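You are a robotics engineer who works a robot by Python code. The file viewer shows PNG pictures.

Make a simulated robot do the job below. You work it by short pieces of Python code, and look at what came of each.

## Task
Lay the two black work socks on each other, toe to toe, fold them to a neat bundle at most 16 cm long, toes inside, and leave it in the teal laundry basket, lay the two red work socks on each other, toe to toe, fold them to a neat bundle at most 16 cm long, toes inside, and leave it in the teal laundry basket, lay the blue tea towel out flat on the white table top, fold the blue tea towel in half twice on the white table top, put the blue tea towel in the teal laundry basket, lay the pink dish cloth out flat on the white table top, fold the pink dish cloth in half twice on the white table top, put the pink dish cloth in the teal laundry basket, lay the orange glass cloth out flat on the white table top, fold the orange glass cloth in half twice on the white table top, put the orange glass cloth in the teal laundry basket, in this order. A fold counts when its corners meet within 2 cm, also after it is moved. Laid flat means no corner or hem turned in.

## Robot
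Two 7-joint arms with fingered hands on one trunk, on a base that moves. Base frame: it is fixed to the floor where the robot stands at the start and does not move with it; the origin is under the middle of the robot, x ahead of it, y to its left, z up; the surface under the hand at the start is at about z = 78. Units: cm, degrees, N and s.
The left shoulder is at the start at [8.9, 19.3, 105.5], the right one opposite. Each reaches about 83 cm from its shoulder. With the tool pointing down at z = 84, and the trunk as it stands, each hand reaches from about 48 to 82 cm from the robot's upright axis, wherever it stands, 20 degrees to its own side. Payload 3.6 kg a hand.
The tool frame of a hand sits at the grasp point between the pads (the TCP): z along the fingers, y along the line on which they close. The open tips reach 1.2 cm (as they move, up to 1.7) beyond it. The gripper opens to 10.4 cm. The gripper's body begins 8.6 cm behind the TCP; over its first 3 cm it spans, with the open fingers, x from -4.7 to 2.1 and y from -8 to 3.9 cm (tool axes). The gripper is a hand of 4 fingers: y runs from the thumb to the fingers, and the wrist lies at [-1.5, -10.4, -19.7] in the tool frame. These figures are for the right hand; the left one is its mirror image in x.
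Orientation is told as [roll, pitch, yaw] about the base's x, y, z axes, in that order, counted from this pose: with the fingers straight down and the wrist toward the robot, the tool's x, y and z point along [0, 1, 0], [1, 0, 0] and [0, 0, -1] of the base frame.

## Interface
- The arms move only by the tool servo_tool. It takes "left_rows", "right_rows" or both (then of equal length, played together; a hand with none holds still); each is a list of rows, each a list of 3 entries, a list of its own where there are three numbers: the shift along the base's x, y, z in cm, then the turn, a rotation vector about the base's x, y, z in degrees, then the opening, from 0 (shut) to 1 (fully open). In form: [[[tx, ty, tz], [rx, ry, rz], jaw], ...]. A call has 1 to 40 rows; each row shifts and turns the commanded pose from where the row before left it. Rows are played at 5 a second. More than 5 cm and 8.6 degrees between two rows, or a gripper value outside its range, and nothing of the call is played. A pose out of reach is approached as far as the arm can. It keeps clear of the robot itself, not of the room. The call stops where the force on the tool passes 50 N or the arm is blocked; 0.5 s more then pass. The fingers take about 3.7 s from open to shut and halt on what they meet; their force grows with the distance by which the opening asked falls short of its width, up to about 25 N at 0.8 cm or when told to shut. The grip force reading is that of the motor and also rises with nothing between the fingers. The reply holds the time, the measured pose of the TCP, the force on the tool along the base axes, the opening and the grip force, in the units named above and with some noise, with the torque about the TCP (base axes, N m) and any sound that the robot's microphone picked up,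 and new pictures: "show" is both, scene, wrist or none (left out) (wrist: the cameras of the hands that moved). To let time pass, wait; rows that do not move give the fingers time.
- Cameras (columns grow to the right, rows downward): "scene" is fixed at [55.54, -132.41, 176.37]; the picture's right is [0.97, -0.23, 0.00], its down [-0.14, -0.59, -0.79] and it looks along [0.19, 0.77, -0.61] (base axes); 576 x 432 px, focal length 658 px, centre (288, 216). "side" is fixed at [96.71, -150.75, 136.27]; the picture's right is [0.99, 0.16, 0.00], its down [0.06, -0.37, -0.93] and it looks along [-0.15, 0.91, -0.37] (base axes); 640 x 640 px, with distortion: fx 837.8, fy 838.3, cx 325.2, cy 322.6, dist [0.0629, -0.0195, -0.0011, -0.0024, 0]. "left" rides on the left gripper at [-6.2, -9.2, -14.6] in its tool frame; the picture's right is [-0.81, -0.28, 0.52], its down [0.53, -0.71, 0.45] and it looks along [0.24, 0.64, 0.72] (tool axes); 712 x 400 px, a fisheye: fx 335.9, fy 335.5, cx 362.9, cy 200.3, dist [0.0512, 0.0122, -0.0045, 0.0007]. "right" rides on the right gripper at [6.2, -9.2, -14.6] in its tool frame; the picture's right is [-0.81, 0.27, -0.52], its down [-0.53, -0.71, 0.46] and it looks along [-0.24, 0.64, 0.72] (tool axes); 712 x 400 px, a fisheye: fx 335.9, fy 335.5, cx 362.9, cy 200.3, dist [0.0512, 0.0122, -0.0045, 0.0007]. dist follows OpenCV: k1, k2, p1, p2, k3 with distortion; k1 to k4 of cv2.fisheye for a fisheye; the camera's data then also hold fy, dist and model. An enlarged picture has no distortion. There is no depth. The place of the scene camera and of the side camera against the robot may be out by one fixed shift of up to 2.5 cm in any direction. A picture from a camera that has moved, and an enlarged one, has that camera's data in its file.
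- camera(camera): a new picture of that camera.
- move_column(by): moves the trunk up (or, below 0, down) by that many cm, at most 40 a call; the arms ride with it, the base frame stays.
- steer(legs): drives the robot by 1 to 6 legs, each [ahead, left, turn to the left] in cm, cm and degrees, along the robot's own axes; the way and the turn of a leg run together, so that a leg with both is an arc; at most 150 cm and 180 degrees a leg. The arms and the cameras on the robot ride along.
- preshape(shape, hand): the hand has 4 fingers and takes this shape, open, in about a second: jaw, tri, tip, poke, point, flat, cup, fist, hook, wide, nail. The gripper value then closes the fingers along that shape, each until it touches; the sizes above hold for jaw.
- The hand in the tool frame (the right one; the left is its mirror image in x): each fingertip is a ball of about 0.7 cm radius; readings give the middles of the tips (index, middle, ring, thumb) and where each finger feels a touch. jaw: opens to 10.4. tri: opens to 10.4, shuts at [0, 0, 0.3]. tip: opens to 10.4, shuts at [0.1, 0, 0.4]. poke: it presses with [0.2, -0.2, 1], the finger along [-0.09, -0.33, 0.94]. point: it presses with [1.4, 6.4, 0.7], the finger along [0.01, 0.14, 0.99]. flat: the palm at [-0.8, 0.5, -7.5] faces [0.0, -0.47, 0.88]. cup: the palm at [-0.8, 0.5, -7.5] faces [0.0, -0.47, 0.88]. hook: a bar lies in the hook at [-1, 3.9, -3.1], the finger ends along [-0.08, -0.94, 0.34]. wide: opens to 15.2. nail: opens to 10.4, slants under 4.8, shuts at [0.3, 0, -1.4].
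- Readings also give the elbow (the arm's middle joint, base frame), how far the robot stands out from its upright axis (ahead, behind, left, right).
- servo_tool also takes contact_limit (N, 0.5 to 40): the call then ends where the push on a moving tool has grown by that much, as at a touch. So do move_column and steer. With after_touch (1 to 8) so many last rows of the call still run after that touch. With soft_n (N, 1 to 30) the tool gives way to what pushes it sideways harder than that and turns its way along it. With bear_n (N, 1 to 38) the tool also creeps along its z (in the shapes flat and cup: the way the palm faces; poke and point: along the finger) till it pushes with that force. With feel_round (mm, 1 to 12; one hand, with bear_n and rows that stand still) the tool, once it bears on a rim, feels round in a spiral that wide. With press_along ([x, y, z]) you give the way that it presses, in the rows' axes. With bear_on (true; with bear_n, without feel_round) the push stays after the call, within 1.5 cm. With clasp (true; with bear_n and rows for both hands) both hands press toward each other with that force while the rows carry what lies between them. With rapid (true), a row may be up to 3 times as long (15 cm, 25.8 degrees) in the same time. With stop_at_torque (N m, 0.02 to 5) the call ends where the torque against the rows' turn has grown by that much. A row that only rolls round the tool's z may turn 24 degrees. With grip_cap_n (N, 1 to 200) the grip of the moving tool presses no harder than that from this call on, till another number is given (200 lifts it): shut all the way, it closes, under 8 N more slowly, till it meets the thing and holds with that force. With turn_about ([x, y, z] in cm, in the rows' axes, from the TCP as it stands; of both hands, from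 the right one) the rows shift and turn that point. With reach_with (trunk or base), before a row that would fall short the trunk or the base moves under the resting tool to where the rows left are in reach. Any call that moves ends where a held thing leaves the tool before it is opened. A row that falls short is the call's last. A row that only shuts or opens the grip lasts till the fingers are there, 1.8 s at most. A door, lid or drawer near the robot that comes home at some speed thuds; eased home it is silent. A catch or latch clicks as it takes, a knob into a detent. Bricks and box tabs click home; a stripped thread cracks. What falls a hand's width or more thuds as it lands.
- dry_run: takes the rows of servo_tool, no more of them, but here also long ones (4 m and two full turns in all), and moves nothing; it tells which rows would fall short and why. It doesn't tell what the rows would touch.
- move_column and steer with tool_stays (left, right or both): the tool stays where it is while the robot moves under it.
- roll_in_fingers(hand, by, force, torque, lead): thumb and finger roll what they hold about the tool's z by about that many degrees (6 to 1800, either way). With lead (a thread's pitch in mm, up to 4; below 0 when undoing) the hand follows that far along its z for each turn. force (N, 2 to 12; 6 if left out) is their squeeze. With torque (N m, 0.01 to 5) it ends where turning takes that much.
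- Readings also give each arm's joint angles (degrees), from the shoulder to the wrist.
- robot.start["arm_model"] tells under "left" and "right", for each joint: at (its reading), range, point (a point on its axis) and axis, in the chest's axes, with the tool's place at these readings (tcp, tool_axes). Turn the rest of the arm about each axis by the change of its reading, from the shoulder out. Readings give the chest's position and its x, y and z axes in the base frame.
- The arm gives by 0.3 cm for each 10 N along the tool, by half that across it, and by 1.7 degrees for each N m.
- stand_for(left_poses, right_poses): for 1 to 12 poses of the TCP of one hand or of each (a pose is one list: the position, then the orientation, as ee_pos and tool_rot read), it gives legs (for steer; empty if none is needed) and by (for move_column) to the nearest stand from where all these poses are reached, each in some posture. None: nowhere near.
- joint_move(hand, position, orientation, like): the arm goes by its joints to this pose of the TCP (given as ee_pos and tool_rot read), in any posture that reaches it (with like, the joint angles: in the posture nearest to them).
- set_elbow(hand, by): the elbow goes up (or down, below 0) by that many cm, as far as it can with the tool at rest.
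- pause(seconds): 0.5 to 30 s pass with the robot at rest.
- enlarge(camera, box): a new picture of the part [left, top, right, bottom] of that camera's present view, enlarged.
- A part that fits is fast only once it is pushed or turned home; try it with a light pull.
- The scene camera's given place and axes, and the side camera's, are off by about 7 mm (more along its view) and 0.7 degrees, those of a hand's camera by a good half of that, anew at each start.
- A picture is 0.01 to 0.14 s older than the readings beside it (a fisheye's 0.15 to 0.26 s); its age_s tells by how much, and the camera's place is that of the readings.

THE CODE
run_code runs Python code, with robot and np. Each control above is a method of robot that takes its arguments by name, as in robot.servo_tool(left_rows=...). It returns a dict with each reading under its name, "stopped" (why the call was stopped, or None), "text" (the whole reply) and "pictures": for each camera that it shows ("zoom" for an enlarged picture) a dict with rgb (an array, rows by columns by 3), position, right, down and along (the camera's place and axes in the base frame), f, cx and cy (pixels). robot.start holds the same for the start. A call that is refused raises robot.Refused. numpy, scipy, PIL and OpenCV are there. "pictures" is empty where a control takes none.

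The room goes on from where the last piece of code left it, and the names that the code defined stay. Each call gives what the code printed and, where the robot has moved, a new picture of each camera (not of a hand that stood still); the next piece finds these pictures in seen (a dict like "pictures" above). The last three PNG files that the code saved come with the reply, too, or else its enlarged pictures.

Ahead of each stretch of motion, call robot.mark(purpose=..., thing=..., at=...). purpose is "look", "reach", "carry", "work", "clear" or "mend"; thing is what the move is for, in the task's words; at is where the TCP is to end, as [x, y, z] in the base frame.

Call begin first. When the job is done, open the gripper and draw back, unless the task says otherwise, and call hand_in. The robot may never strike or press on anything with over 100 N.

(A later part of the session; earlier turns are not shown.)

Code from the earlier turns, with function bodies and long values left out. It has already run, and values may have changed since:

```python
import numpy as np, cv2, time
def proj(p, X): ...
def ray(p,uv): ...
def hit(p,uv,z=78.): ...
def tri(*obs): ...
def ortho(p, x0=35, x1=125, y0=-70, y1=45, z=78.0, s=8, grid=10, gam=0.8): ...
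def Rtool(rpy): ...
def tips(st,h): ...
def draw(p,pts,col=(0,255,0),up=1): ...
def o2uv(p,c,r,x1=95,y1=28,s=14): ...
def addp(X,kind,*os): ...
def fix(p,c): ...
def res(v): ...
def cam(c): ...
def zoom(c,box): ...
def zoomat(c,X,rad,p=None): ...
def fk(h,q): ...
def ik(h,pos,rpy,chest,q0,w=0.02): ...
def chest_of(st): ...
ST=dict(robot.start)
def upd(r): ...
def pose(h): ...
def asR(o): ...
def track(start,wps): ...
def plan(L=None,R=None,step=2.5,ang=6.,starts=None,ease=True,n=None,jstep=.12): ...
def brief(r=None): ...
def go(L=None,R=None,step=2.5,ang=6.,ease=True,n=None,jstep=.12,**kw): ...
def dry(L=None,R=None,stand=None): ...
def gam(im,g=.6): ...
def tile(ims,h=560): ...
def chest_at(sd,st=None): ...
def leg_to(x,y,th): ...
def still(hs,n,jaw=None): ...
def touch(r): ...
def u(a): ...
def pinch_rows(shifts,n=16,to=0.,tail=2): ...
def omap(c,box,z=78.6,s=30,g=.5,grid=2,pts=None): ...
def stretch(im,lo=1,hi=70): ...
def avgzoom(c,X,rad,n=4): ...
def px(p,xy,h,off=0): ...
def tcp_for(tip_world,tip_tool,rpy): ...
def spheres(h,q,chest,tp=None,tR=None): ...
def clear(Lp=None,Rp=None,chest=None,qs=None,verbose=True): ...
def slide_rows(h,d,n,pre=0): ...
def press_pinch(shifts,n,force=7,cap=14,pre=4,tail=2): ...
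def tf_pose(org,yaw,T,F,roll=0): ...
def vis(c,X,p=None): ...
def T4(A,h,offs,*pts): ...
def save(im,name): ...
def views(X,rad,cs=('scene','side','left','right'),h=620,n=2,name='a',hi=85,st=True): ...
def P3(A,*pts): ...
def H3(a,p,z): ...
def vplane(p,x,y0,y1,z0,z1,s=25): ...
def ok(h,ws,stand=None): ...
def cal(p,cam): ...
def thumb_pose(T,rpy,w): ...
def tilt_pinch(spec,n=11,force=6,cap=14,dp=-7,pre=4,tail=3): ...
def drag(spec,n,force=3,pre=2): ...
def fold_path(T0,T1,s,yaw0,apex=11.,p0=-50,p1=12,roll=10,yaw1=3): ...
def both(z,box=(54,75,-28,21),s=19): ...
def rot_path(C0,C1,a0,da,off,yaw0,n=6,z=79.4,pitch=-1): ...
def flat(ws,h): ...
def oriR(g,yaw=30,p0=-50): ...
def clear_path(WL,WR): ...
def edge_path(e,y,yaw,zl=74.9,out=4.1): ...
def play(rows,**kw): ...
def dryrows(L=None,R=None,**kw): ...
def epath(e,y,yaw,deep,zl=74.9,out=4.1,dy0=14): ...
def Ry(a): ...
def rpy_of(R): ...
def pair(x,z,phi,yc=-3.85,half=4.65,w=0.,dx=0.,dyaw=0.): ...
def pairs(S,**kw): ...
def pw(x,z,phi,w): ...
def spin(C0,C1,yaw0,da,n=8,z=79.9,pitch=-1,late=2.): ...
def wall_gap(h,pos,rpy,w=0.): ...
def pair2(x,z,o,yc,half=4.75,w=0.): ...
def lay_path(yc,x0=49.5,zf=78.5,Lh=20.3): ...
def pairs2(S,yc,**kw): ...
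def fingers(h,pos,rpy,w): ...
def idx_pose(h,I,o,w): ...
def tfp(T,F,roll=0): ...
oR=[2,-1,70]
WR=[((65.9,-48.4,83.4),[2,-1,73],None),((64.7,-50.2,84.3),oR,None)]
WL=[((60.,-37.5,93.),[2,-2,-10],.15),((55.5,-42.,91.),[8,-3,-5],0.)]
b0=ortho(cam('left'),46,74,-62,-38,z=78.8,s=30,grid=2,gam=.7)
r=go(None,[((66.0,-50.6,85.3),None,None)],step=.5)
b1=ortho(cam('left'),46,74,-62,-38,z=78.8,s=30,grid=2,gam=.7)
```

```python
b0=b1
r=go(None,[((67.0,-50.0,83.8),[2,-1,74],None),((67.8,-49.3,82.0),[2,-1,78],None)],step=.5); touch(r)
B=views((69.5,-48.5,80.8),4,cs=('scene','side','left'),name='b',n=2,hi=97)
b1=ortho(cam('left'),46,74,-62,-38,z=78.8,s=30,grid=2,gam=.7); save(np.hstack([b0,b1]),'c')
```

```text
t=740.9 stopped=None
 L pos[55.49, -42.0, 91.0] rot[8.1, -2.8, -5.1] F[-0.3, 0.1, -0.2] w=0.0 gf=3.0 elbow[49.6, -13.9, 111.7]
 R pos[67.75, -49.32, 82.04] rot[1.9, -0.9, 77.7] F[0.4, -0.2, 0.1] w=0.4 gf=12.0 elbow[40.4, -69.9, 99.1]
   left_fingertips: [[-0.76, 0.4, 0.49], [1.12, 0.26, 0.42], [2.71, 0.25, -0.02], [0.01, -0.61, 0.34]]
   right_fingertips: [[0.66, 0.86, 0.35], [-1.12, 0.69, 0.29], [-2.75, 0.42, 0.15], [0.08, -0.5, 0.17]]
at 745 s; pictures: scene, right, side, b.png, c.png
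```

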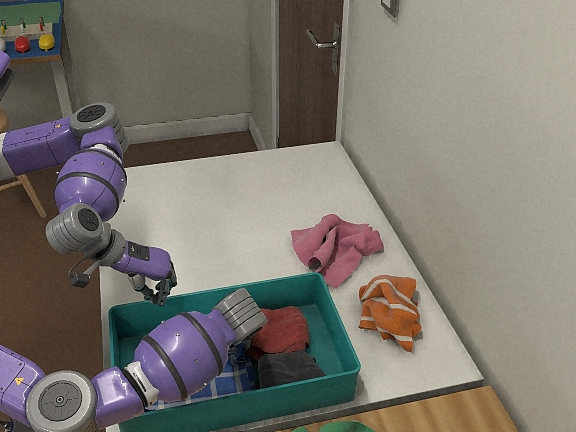

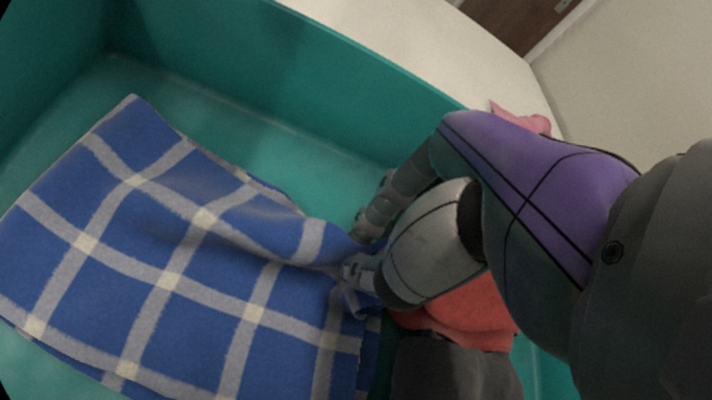

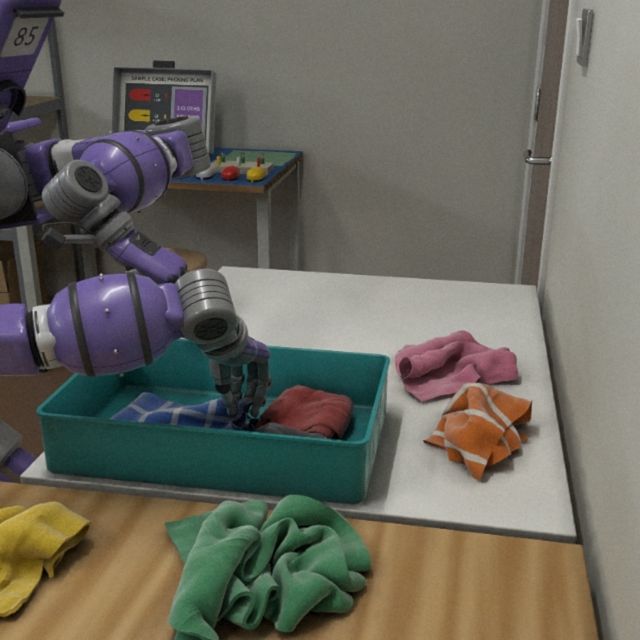

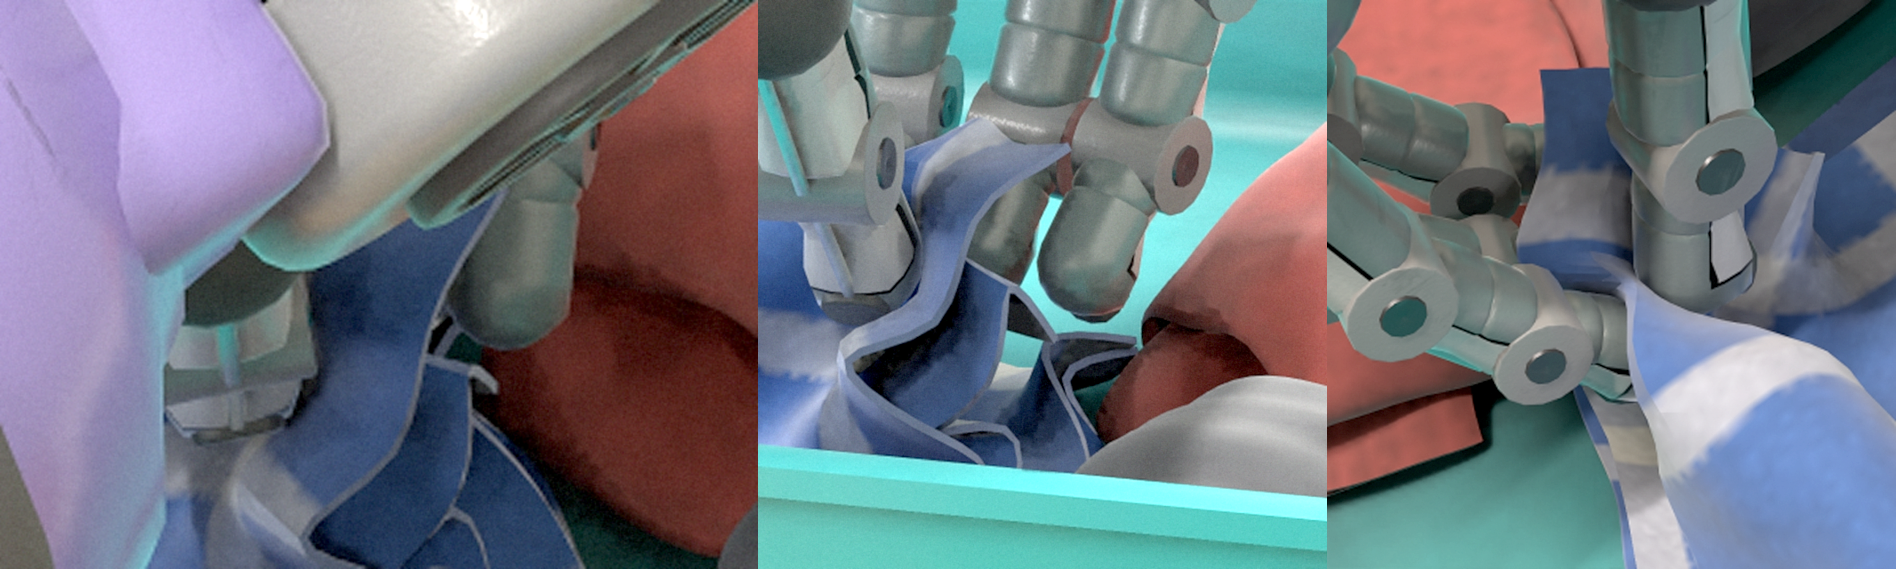

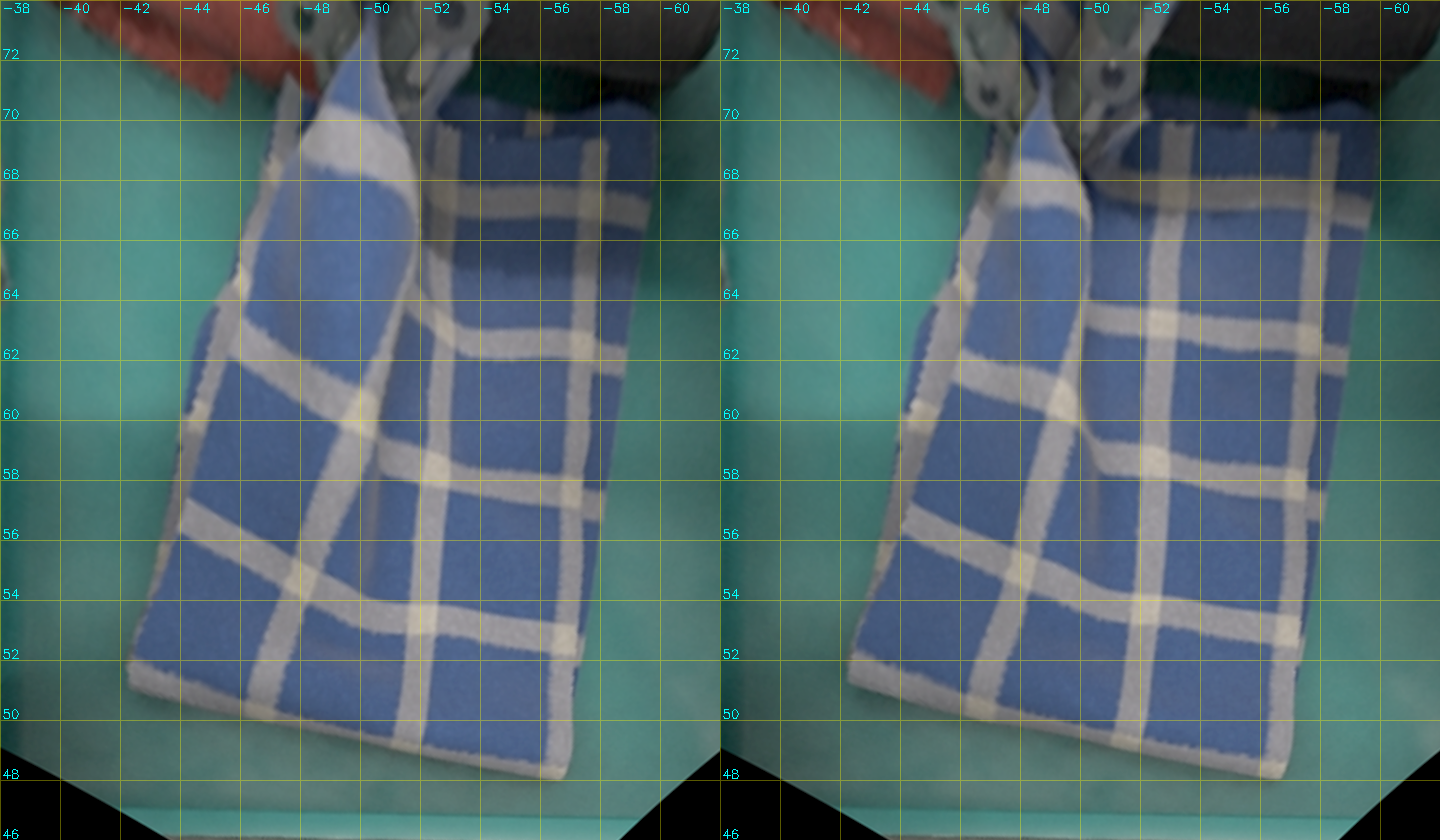

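```python
org=(67.95,-49.0); yw=82
WR=[tfp((0,80.75),(1.36,80.65),roll=-4)]; WR[0]=(WR[0][0],WR[0][1],None)
W2=[tfp((0,80.75),(2.6,80.8),roll=-6),tfp((0,80.75),(4.0,81.1),roll=-8)]
print(dryrows(None,WR+W2,step=.6))
r=go(None,WR,step=.5); touch(r)
r=go(None,W2,step=.5,jstep=.045,ang=3.); print(tips(ST,'right').round(2))
B=views((69.5,-47.5,80.3),4,cs=('scene','side','left'),name='b',n=2,hi=97)
```

```text
N=7 every row is in reach
t=748.2 stopped=None
 L pos[55.5, -41.99, 91.0] rot[8.1, -2.8, -5.1] F[-0.3, 0.2, -0.4] w=0.0 gf=3.3 elbow[49.6, -13.9, 111.7]
 R pos[68.1, -48.29, 81.04] rot[-3.9, 2.1, 82.2] F[0.1, 0.0, 0.8] w=0.4 gf=11.8 elbow[40.5, -69.6, 98.9]
   left_fingertips: [[-0.76, 0.4, 0.49], [1.12, 0.26, 0.42], [2.71, 0.25, -0.02], [0.01, -0.61, 0.34]]
   right_fingertips: [[0.66, 0.86, 0.35], [-1.12, 0.69, 0.29], [-2.75, 0.42, 0.15], [0.08, -0.5, 0.17]]
t=750.2 stopped=None
 L pos[55.49, -42.0, 91.01] rot[8.1, -2.8, -5.1] F[-0.3, 0.0, -0.3] w=0.0 gf=3.1 elbow[49.6, -13.9, 111.7]
 R pos[68.11, -47.04, 81.21] rot[-8.0, -6.1, 81.9] F[-0.3, -0.5, 0.7] w=2.48 gf=0.1 elbow[38.8, -71.0, 97.4]
[[ 67.87 -44.95  80.91]
 [ 69.5  -45.18  81.21]
 [ 71.08 -45.47  81.74]
 [ 67.82 -49.09  80.64]]
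at 753 s; pictures: scene, right, side, b.png
```

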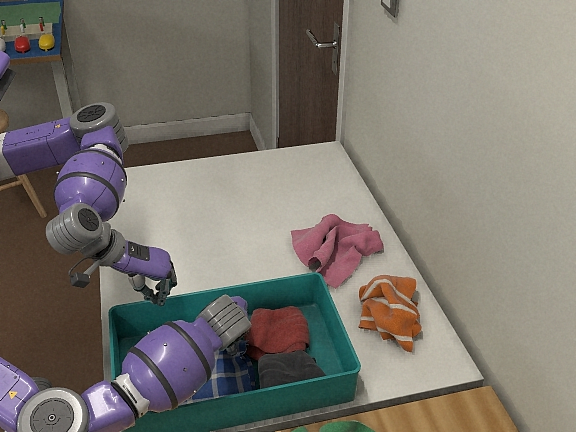

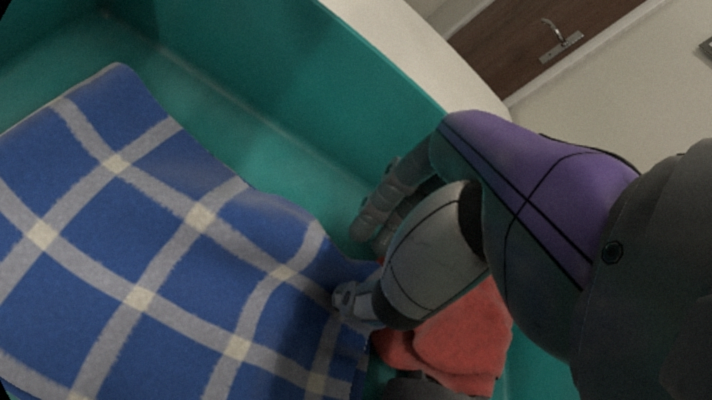

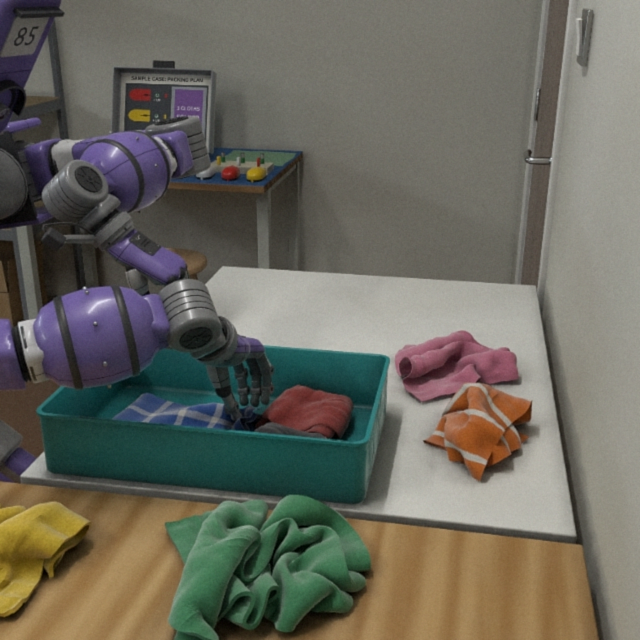

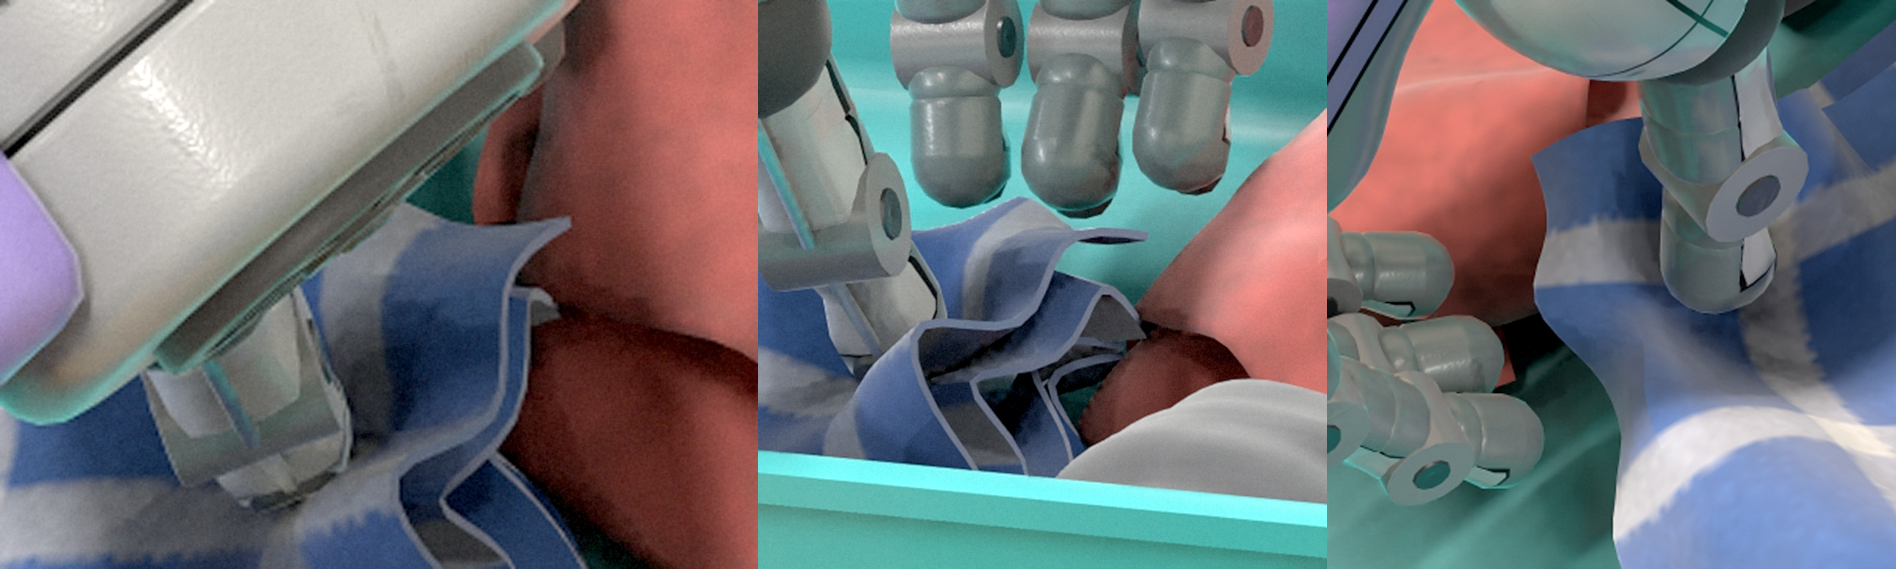

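```python
robot.mark(purpose='clear',thing='blue tea towel',at=[66,-53,90])
WR=[((68.0,-47.3,83.5),None,None),((67.,-50.,87.),[0,-4,65],None),((66.,-54.,90.5),[6,-3,42],None)]
WL=[((55.5,-42,91.),None,0.1),((57.,-40,91.),[5,-3,-5],.2),((60.,-38.5,91.),[3,-3,-6],.3)]
clear_path(WL,WR)
r=go(WL,WR,step=1.5,ang=6.)
B=views((70,-47.5,80.5),3.2,cs=('scene','side','left','right'),name='b',n=4,hi=97)
save(both(79.3,box=(46,76,-63,-39),s=34),'c')
```

```text
(3.2, 'fingers', 'knuckle') (6.2, 'fingers', 'fingers') (8.4, 'cam', 'cam') 
t=756.3 stopped=None
 L pos[60.05, -38.51, 90.96] rot[3.3, -3.0, -5.8] F[0.0, 0.4, -0.2] w=3.06 gf=0.1 elbow[49.7, -8.11, 110.4]
 R pos[66.07, -54.07, 90.51] rot[6.0, -3.1, 42.0] F[0.3, -0.2, 0.5] w=2.5 gf=0.1 elbow[34.3, -76.0, 102.5]
at 756 s; pictures: scene, right, left, side, b.png, c.png
```

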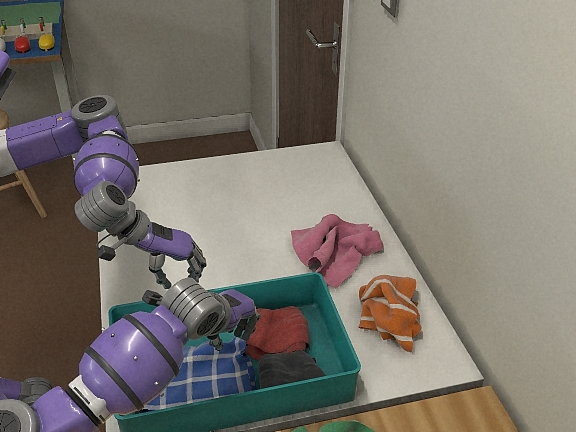

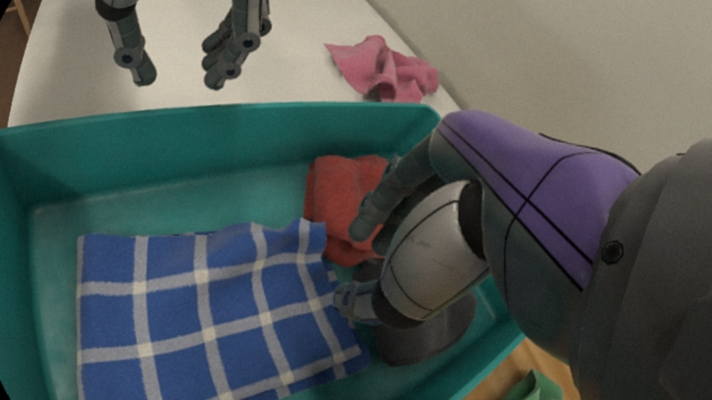

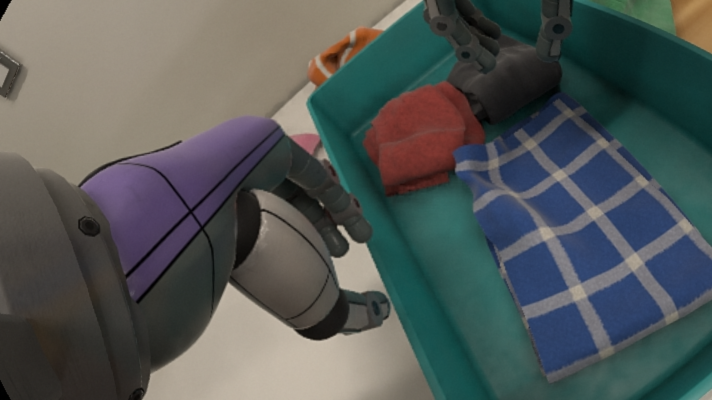

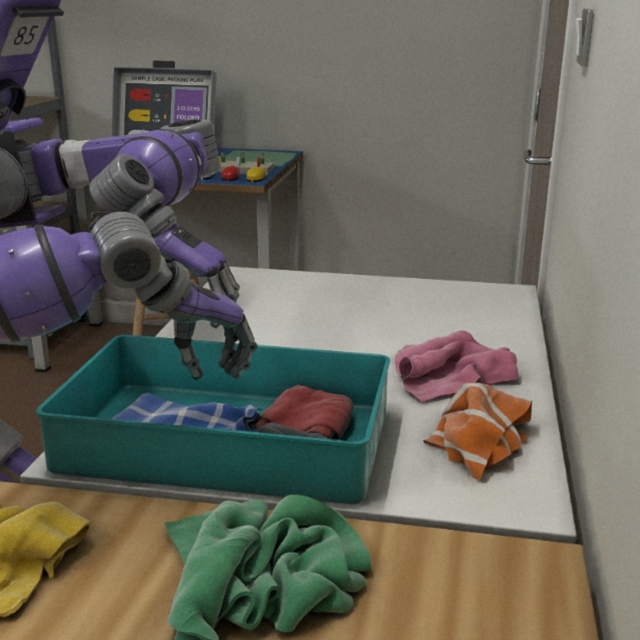

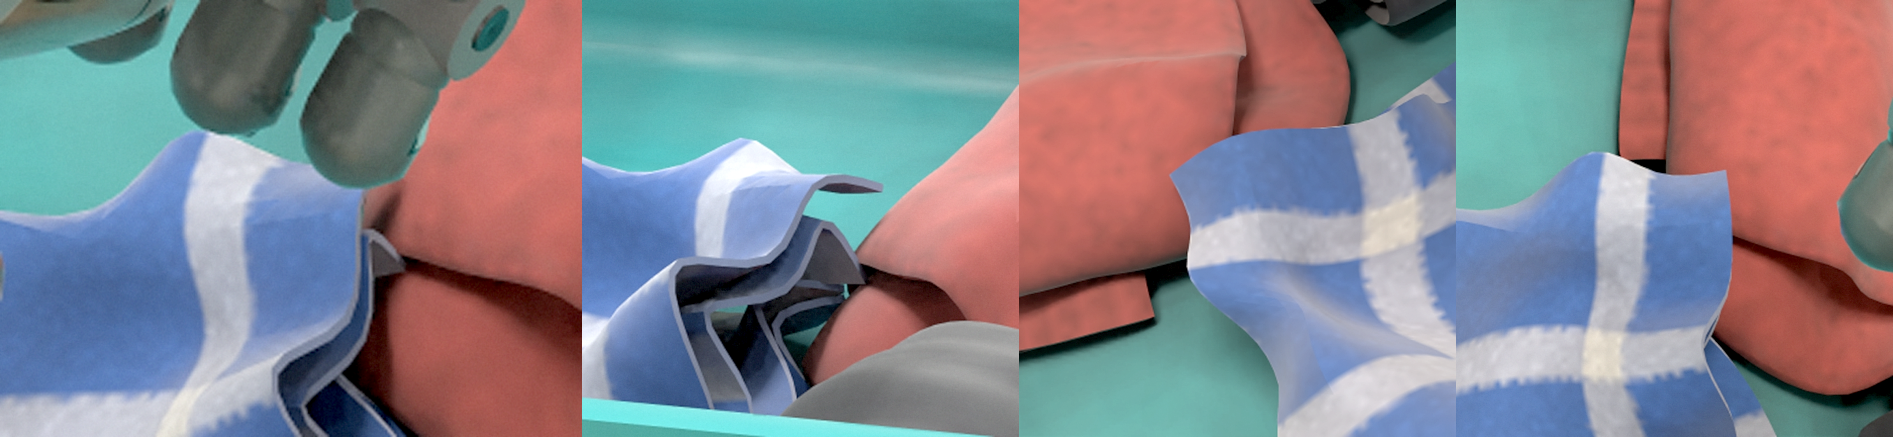

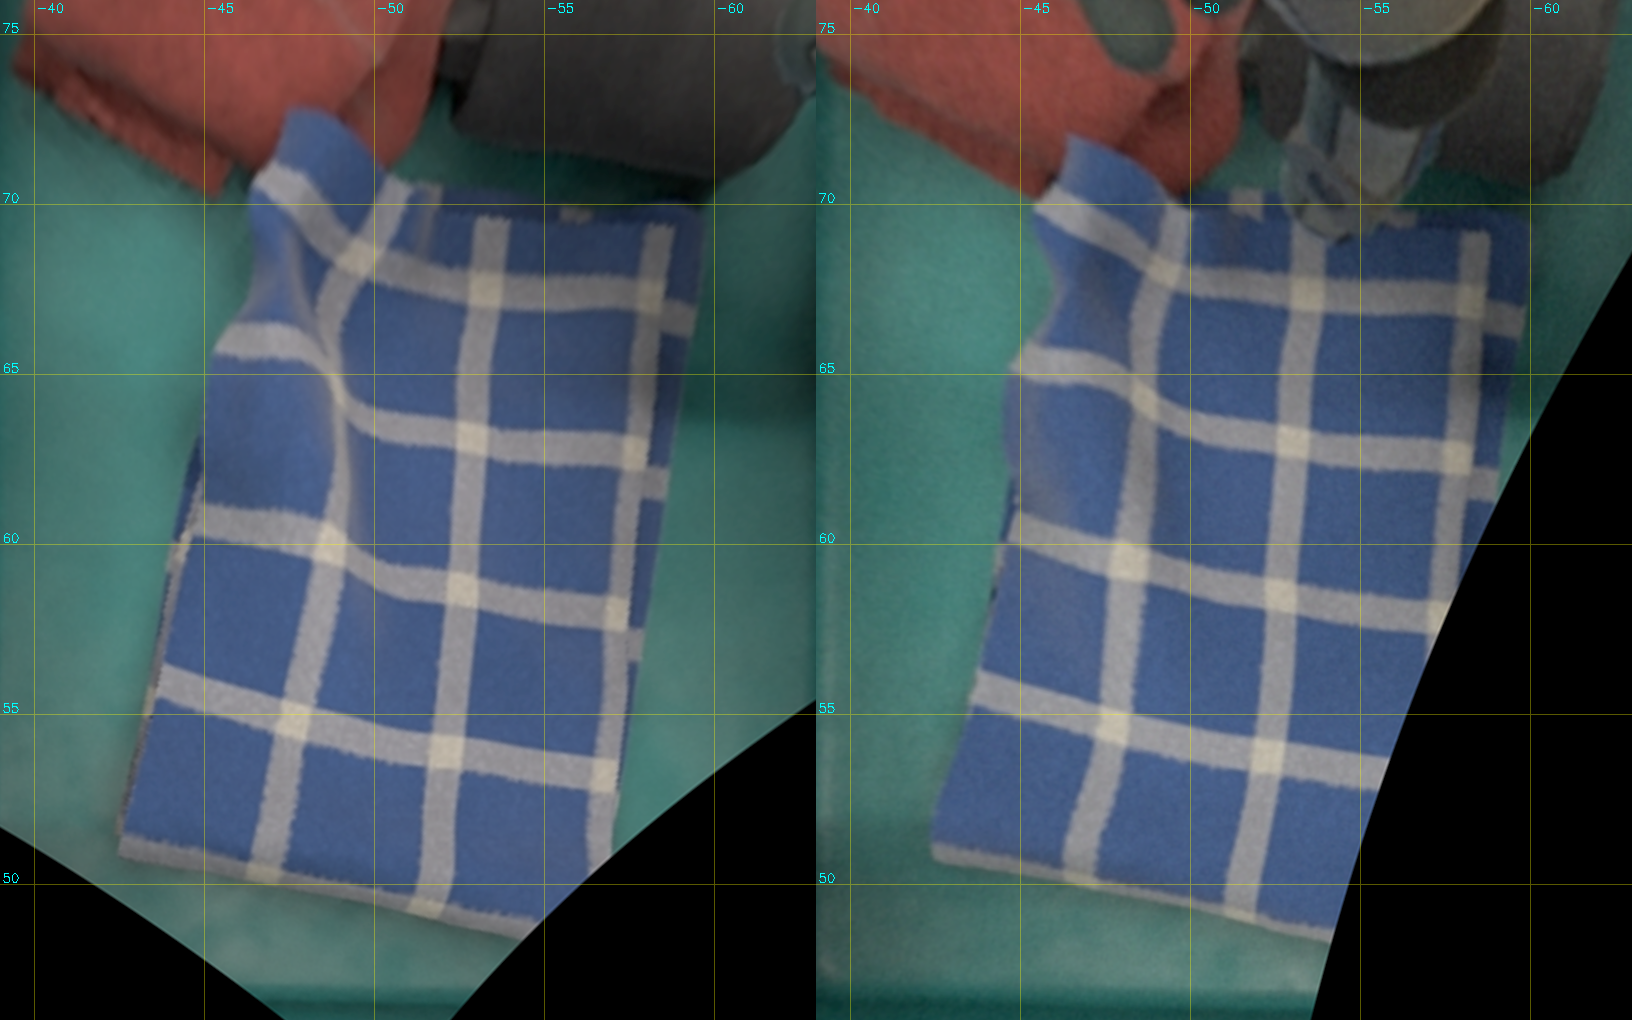

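```python
c1=P3(B,None,(882,188),(1171,175),(1727,171)); c2=P3(B,(405,268),(863,281)); print(c1,P3(B,None,None,(1171,175),(1727,171)),c2)
for z in (79.3,79.6,79.9): print(z,H3(B[1],(848,288),z),H3(B[1],(842,300),z))
A=views((70.7,-47.8,80.3),1.6,cs=('scene','side'),name='a',n=6,hi=97,h=800)
```

```text
(array([ 71.12, -47.22,  80.94]), [0.04, 0.09, 0.1]) (array([ 70.89, -47.26,  81.23]), [0.05, 0.05]) (array([ 71.16, -48.29,  80.02]), [0.06, 0.06])
79.3 [ 70.63 -47.32  79.3 ] [ 70.63 -47.68  79.3 ]
79.6 [ 70.77 -47.86  79.6 ] [ 70.77 -48.22  79.6 ]
79.9 [ 70.91 -48.4   79.9 ] [ 70.91 -48.76  79.9 ]
at 756 s; pictures: a.png
```

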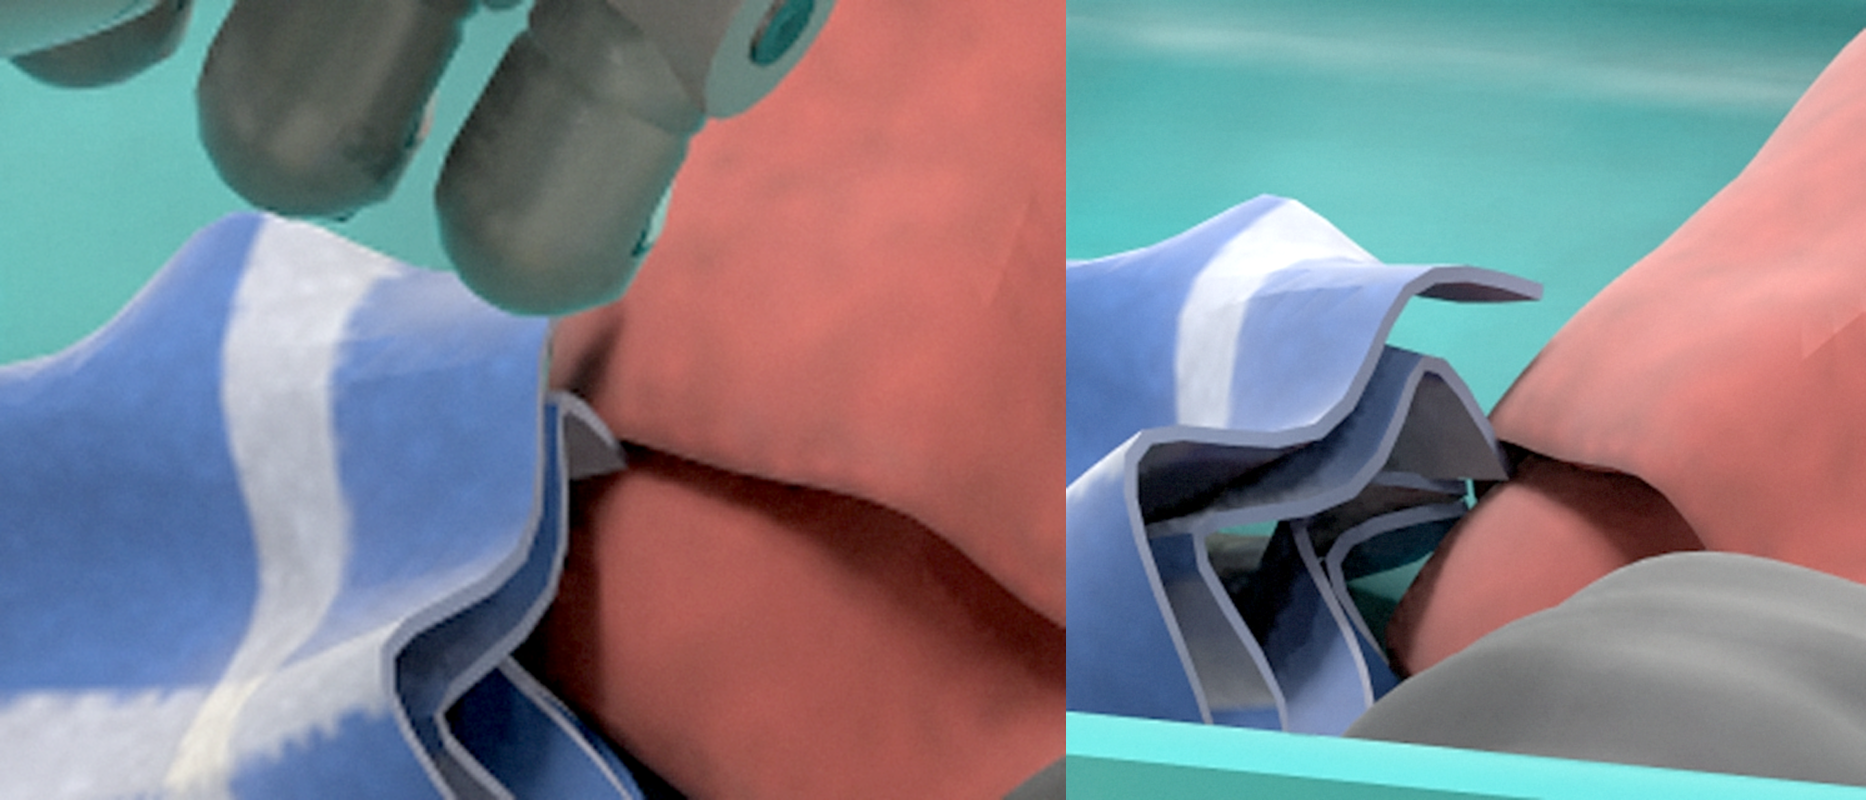

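```python
o=[4,-4,-6]; w=1.6
WL=[idx_pose('left',(66.5,-44.,89.),[3,-3,-6],2.2),idx_pose('left',(70.2,-46.7,84.),o,w),idx_pose('left',(70.4,-46.8,82.),o,w),idx_pose('left',(70.4,-46.9,80.2),o,w)]
print([wall_gap('left',p[0],p[1],w) for p in WL]); clear_path(WL,[(ST['right_ee_pos'],None)]*4); print(fingers('left',WL[-1][0],o,w).tolist())
robot.mark(purpose='mend',thing='blue tea towel',at=[float(x) for x in WL[-1][0].round(1)])
```

```text
[(2.3, 'ringtip', 'y1'), (3.7, 'ringpip', 'y1'), (3.7, 'ringpip', 'y1'), (3.6, 'ringknuckle', 'y1')]
(3.1, 'cam', 'cam') (0.8, 'knuckle', 'fingers') (1.2, 'knuckle', 'fingers') (2.0, 'palm', 'fingers') 
[[70.4, -46.9, 80.2], [70.6, -45.2, 80.3], [70.8, -43.6, 80.8], [67.4, -46.0, 80.1], [72.4, -43.7, 84.4]]
at 756 s; pictures: none, as the robot has not moved
```

```python
WR=[((66.,-56.5,94.),[6,-3,36],.3),((67.,-57.5,96.),[6,-3,32],.35)]
clear_path(WL,WR+[WR[-1]]*2)
r=go(WL[:2],WR,step=2.)
r=go(WL[2:],None,step=.6,contact_limit=4); touch(r)
A=views((70.7,-47.6,80.3),1.6,cs=('scene','side'),name='a',n=3,hi=97,h=700)
```

```text
(5.1, 'cam', 'cam') (5.1, 'cam', 'thumb') (5.0, 'cam', 'thumb') (5.3, 'cam', 'thumbtip') 
t=758.6 stopped=None
 L pos[68.7, -45.97, 84.38] rot[4.0, -4.1, -6.4] F[-0.3, 0.0, -0.2] w=1.64 gf=0.0 elbow[49.9, -16.6, 106.1]
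 R pos[66.94, -57.46, 96.01] rot[6.1, -3.1, 32.0] F[0.6, -0.2, 0.4] w=3.49 gf=0.0 elbow[33.8, -76.5, 104.9]
t=760.8 stopped=None
 L pos[68.92, -46.12, 80.53] rot[3.9, -4.1, -5.9] F[-0.2, 0.2, -0.2] w=1.42 gf=0.0 elbow[49.7, -17.0, 103.1]
 R pos[66.93, -57.45, 95.99] rot[6.1, -3.1, 32.0] F[0.2, -0.5, 0.4] w=3.49 gf=0.2 elbow[33.8, -76.5, 104.9]
   left_fingertips: [[-0.6, 1.45, 0.34], [1.11, 1.52, 0.39], [2.75, 1.7, -0.01], [-0.04, -1.54, 0.38]]
   right_fingertips: [[0.62, 2.48, 0.5], [-1.05, 2.48, 0.38], [-2.86, 2.58, 0.07], [-0.03, -2.58, 0.24]]
at 761 s; pictures: scene, right, left, side, a.png
```

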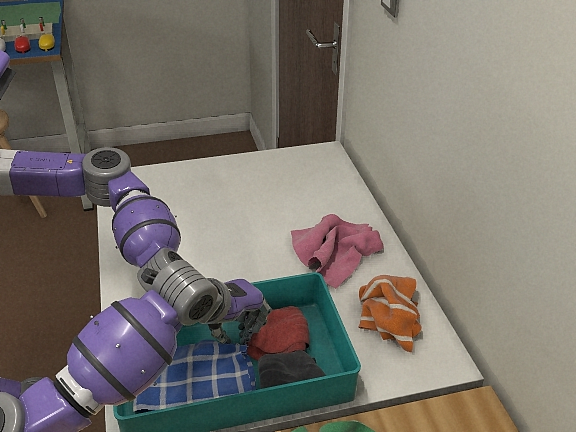

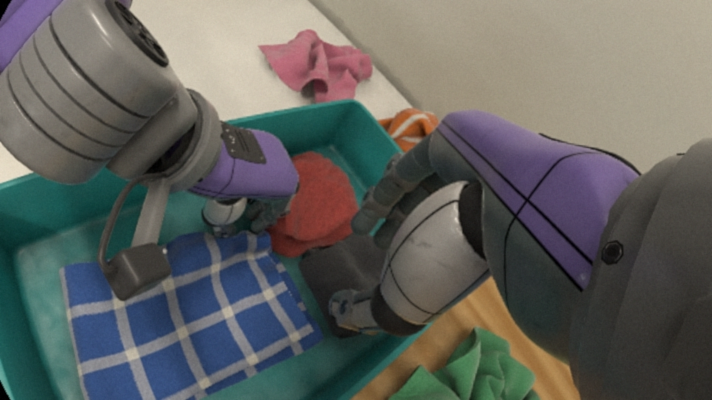

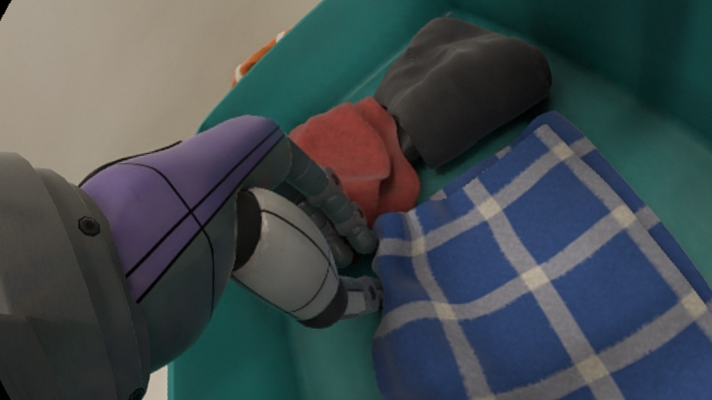

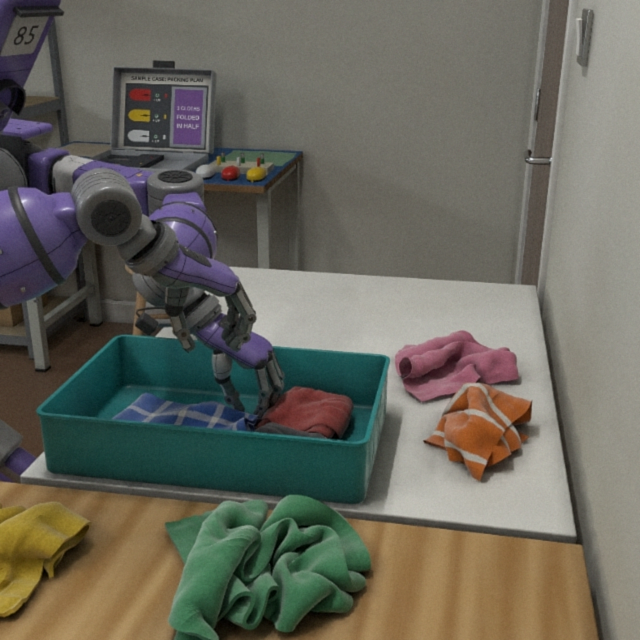

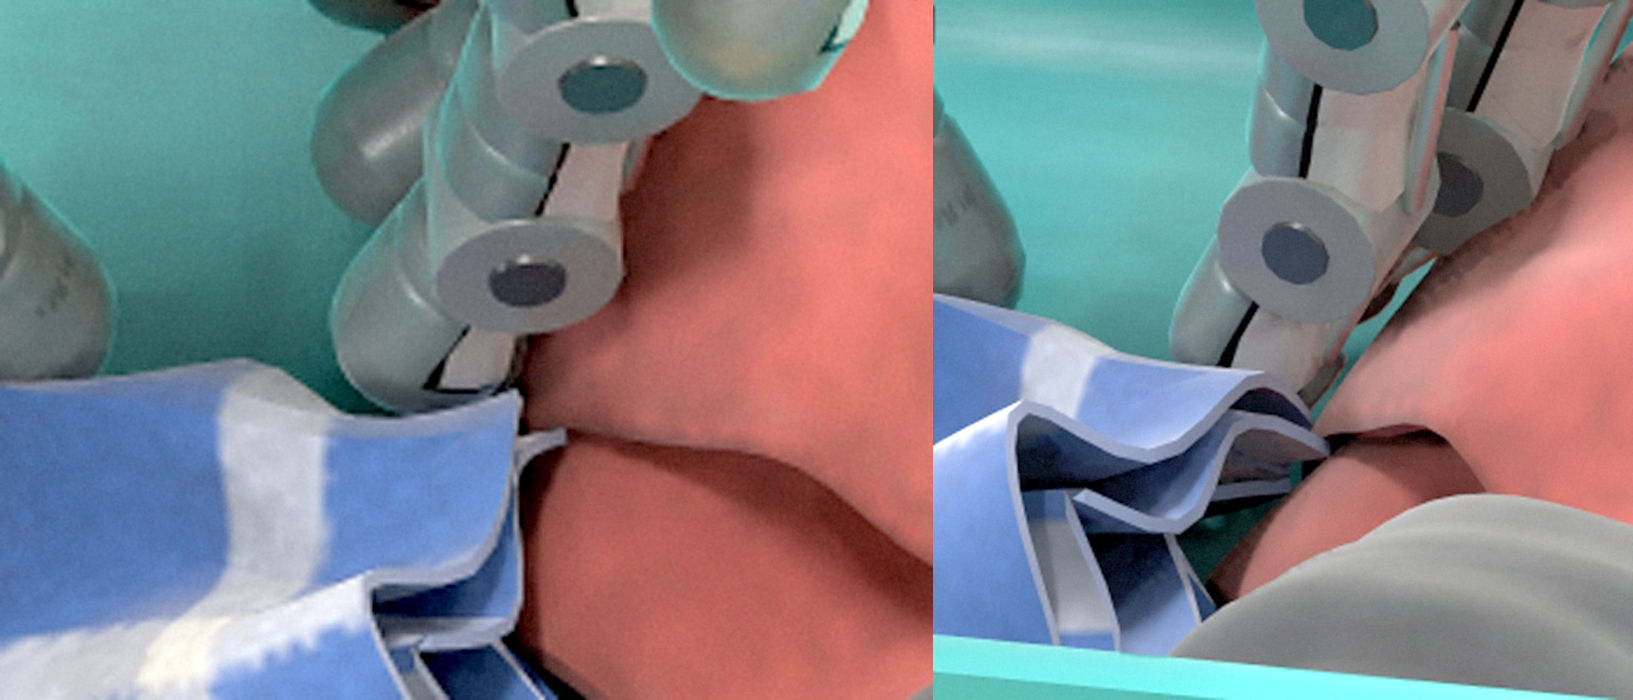

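```python
robot.mark(purpose='clear',thing='blue tea towel',at=[68,-34,95])
WL=[((68.7,-45.5,82.),None,None),((68.,-44.,88.5),None,.25),((67.,-39.,93.),[0,-4,-8],.45),((67.,-34.,95.),[0,-4,-10],.6)]
print([wall_gap('left',p[0],p[1] or o,3) for p in WL]); clear_path(WL,[(ST['right_ee_pos'],None)]*4)
r=go(WL,None,step=2.)
A=views((70.7,-47.6,80.3),1.6,cs=('scene','side','left','right'),name='a',n=5,hi=97,h=700)
save(both(79.3,box=(46,88,-64,-38),s=22),'c')
```

```text
[(3.1, 'ringpip', 'y1'), (2.4, 'ringtip', 'y1'), (4.6, 'thumbtip', 'y1'), (7.8, 'thumbtip', 'y1')]
(5.8, 'cam', 'thumbtip') (6.4, 'knuckle', 'fingers') (9.4, 'cam', 'cam') (14.7, 'cam', 'cam') 
t=763.7 stopped=None
 L pos[67.0, -34.0, 95.0] rot[-0.3, -3.8, -10.0] F[-0.1, 0.0, -0.2] w=6.14 gf=0.0 elbow[48.7, -2.6, 109.6]
 R pos[66.93, -57.45, 95.98] rot[6.2, -3.1, 32.0] F[0.1, -0.1, 0.3] w=3.49 gf=0.0 elbow[33.8, -76.5, 104.9]
at 764 s; pictures: scene, left, side, a.png, c.png
```

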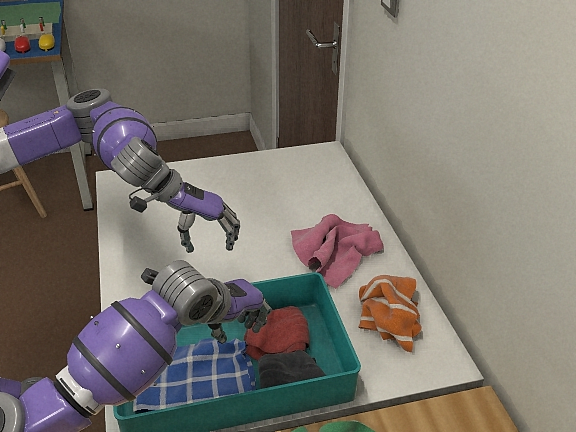

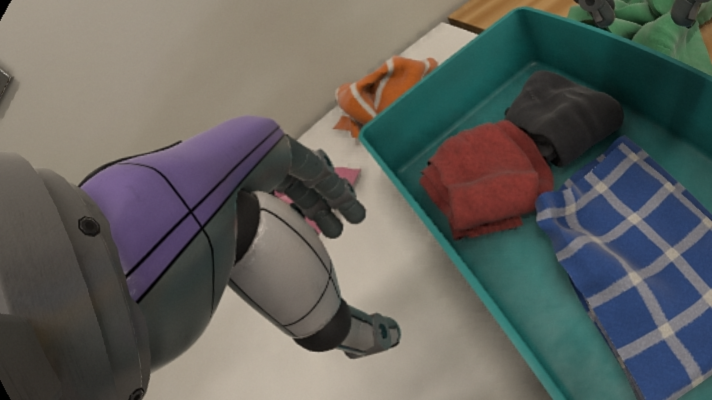

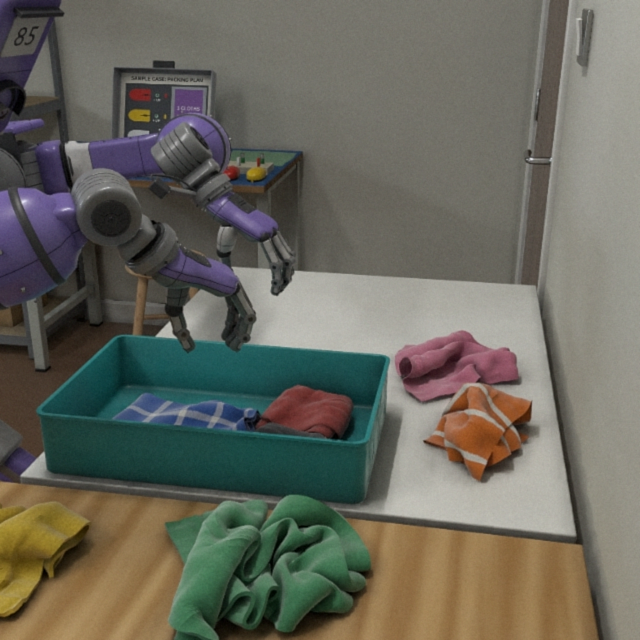

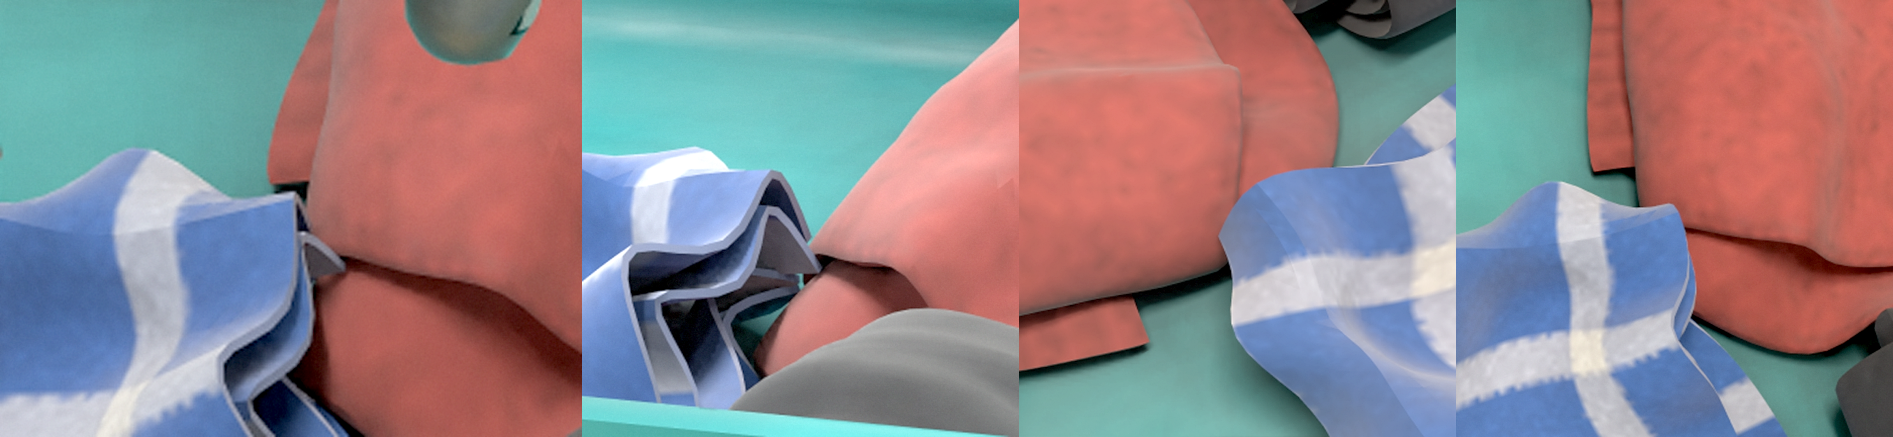

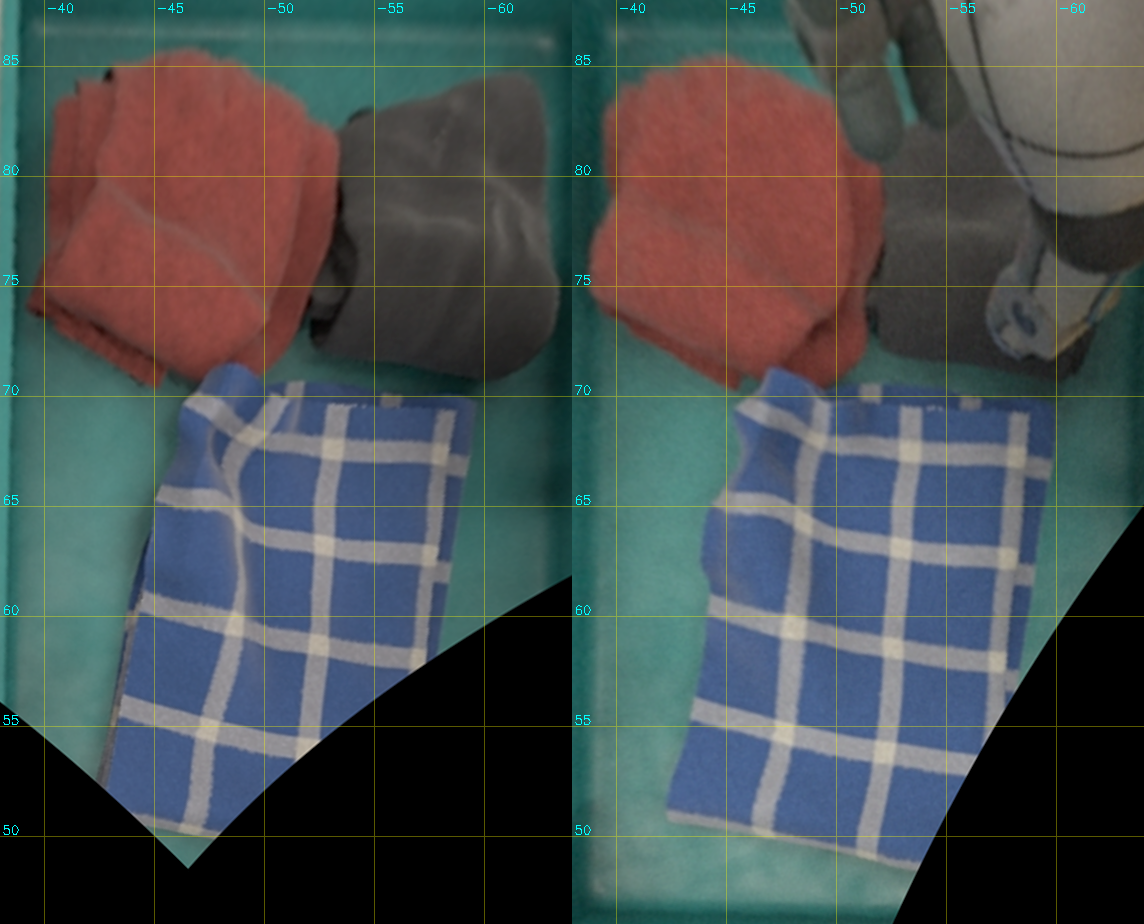

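```python
A=views((100,-24,80),14,cs=('scene','side'),name='a',n=4,hi=80,h=900)
B=views((100,-24,80),14,cs=('right',),name='b',n=4,hi=70,h=900)
save(omap('scene',(84,114,-58,-8),z=78.3,s=24,g=.8,grid=5),'c')
```

```text
at 764 s; pictures: a.png, b.png, c.png
```

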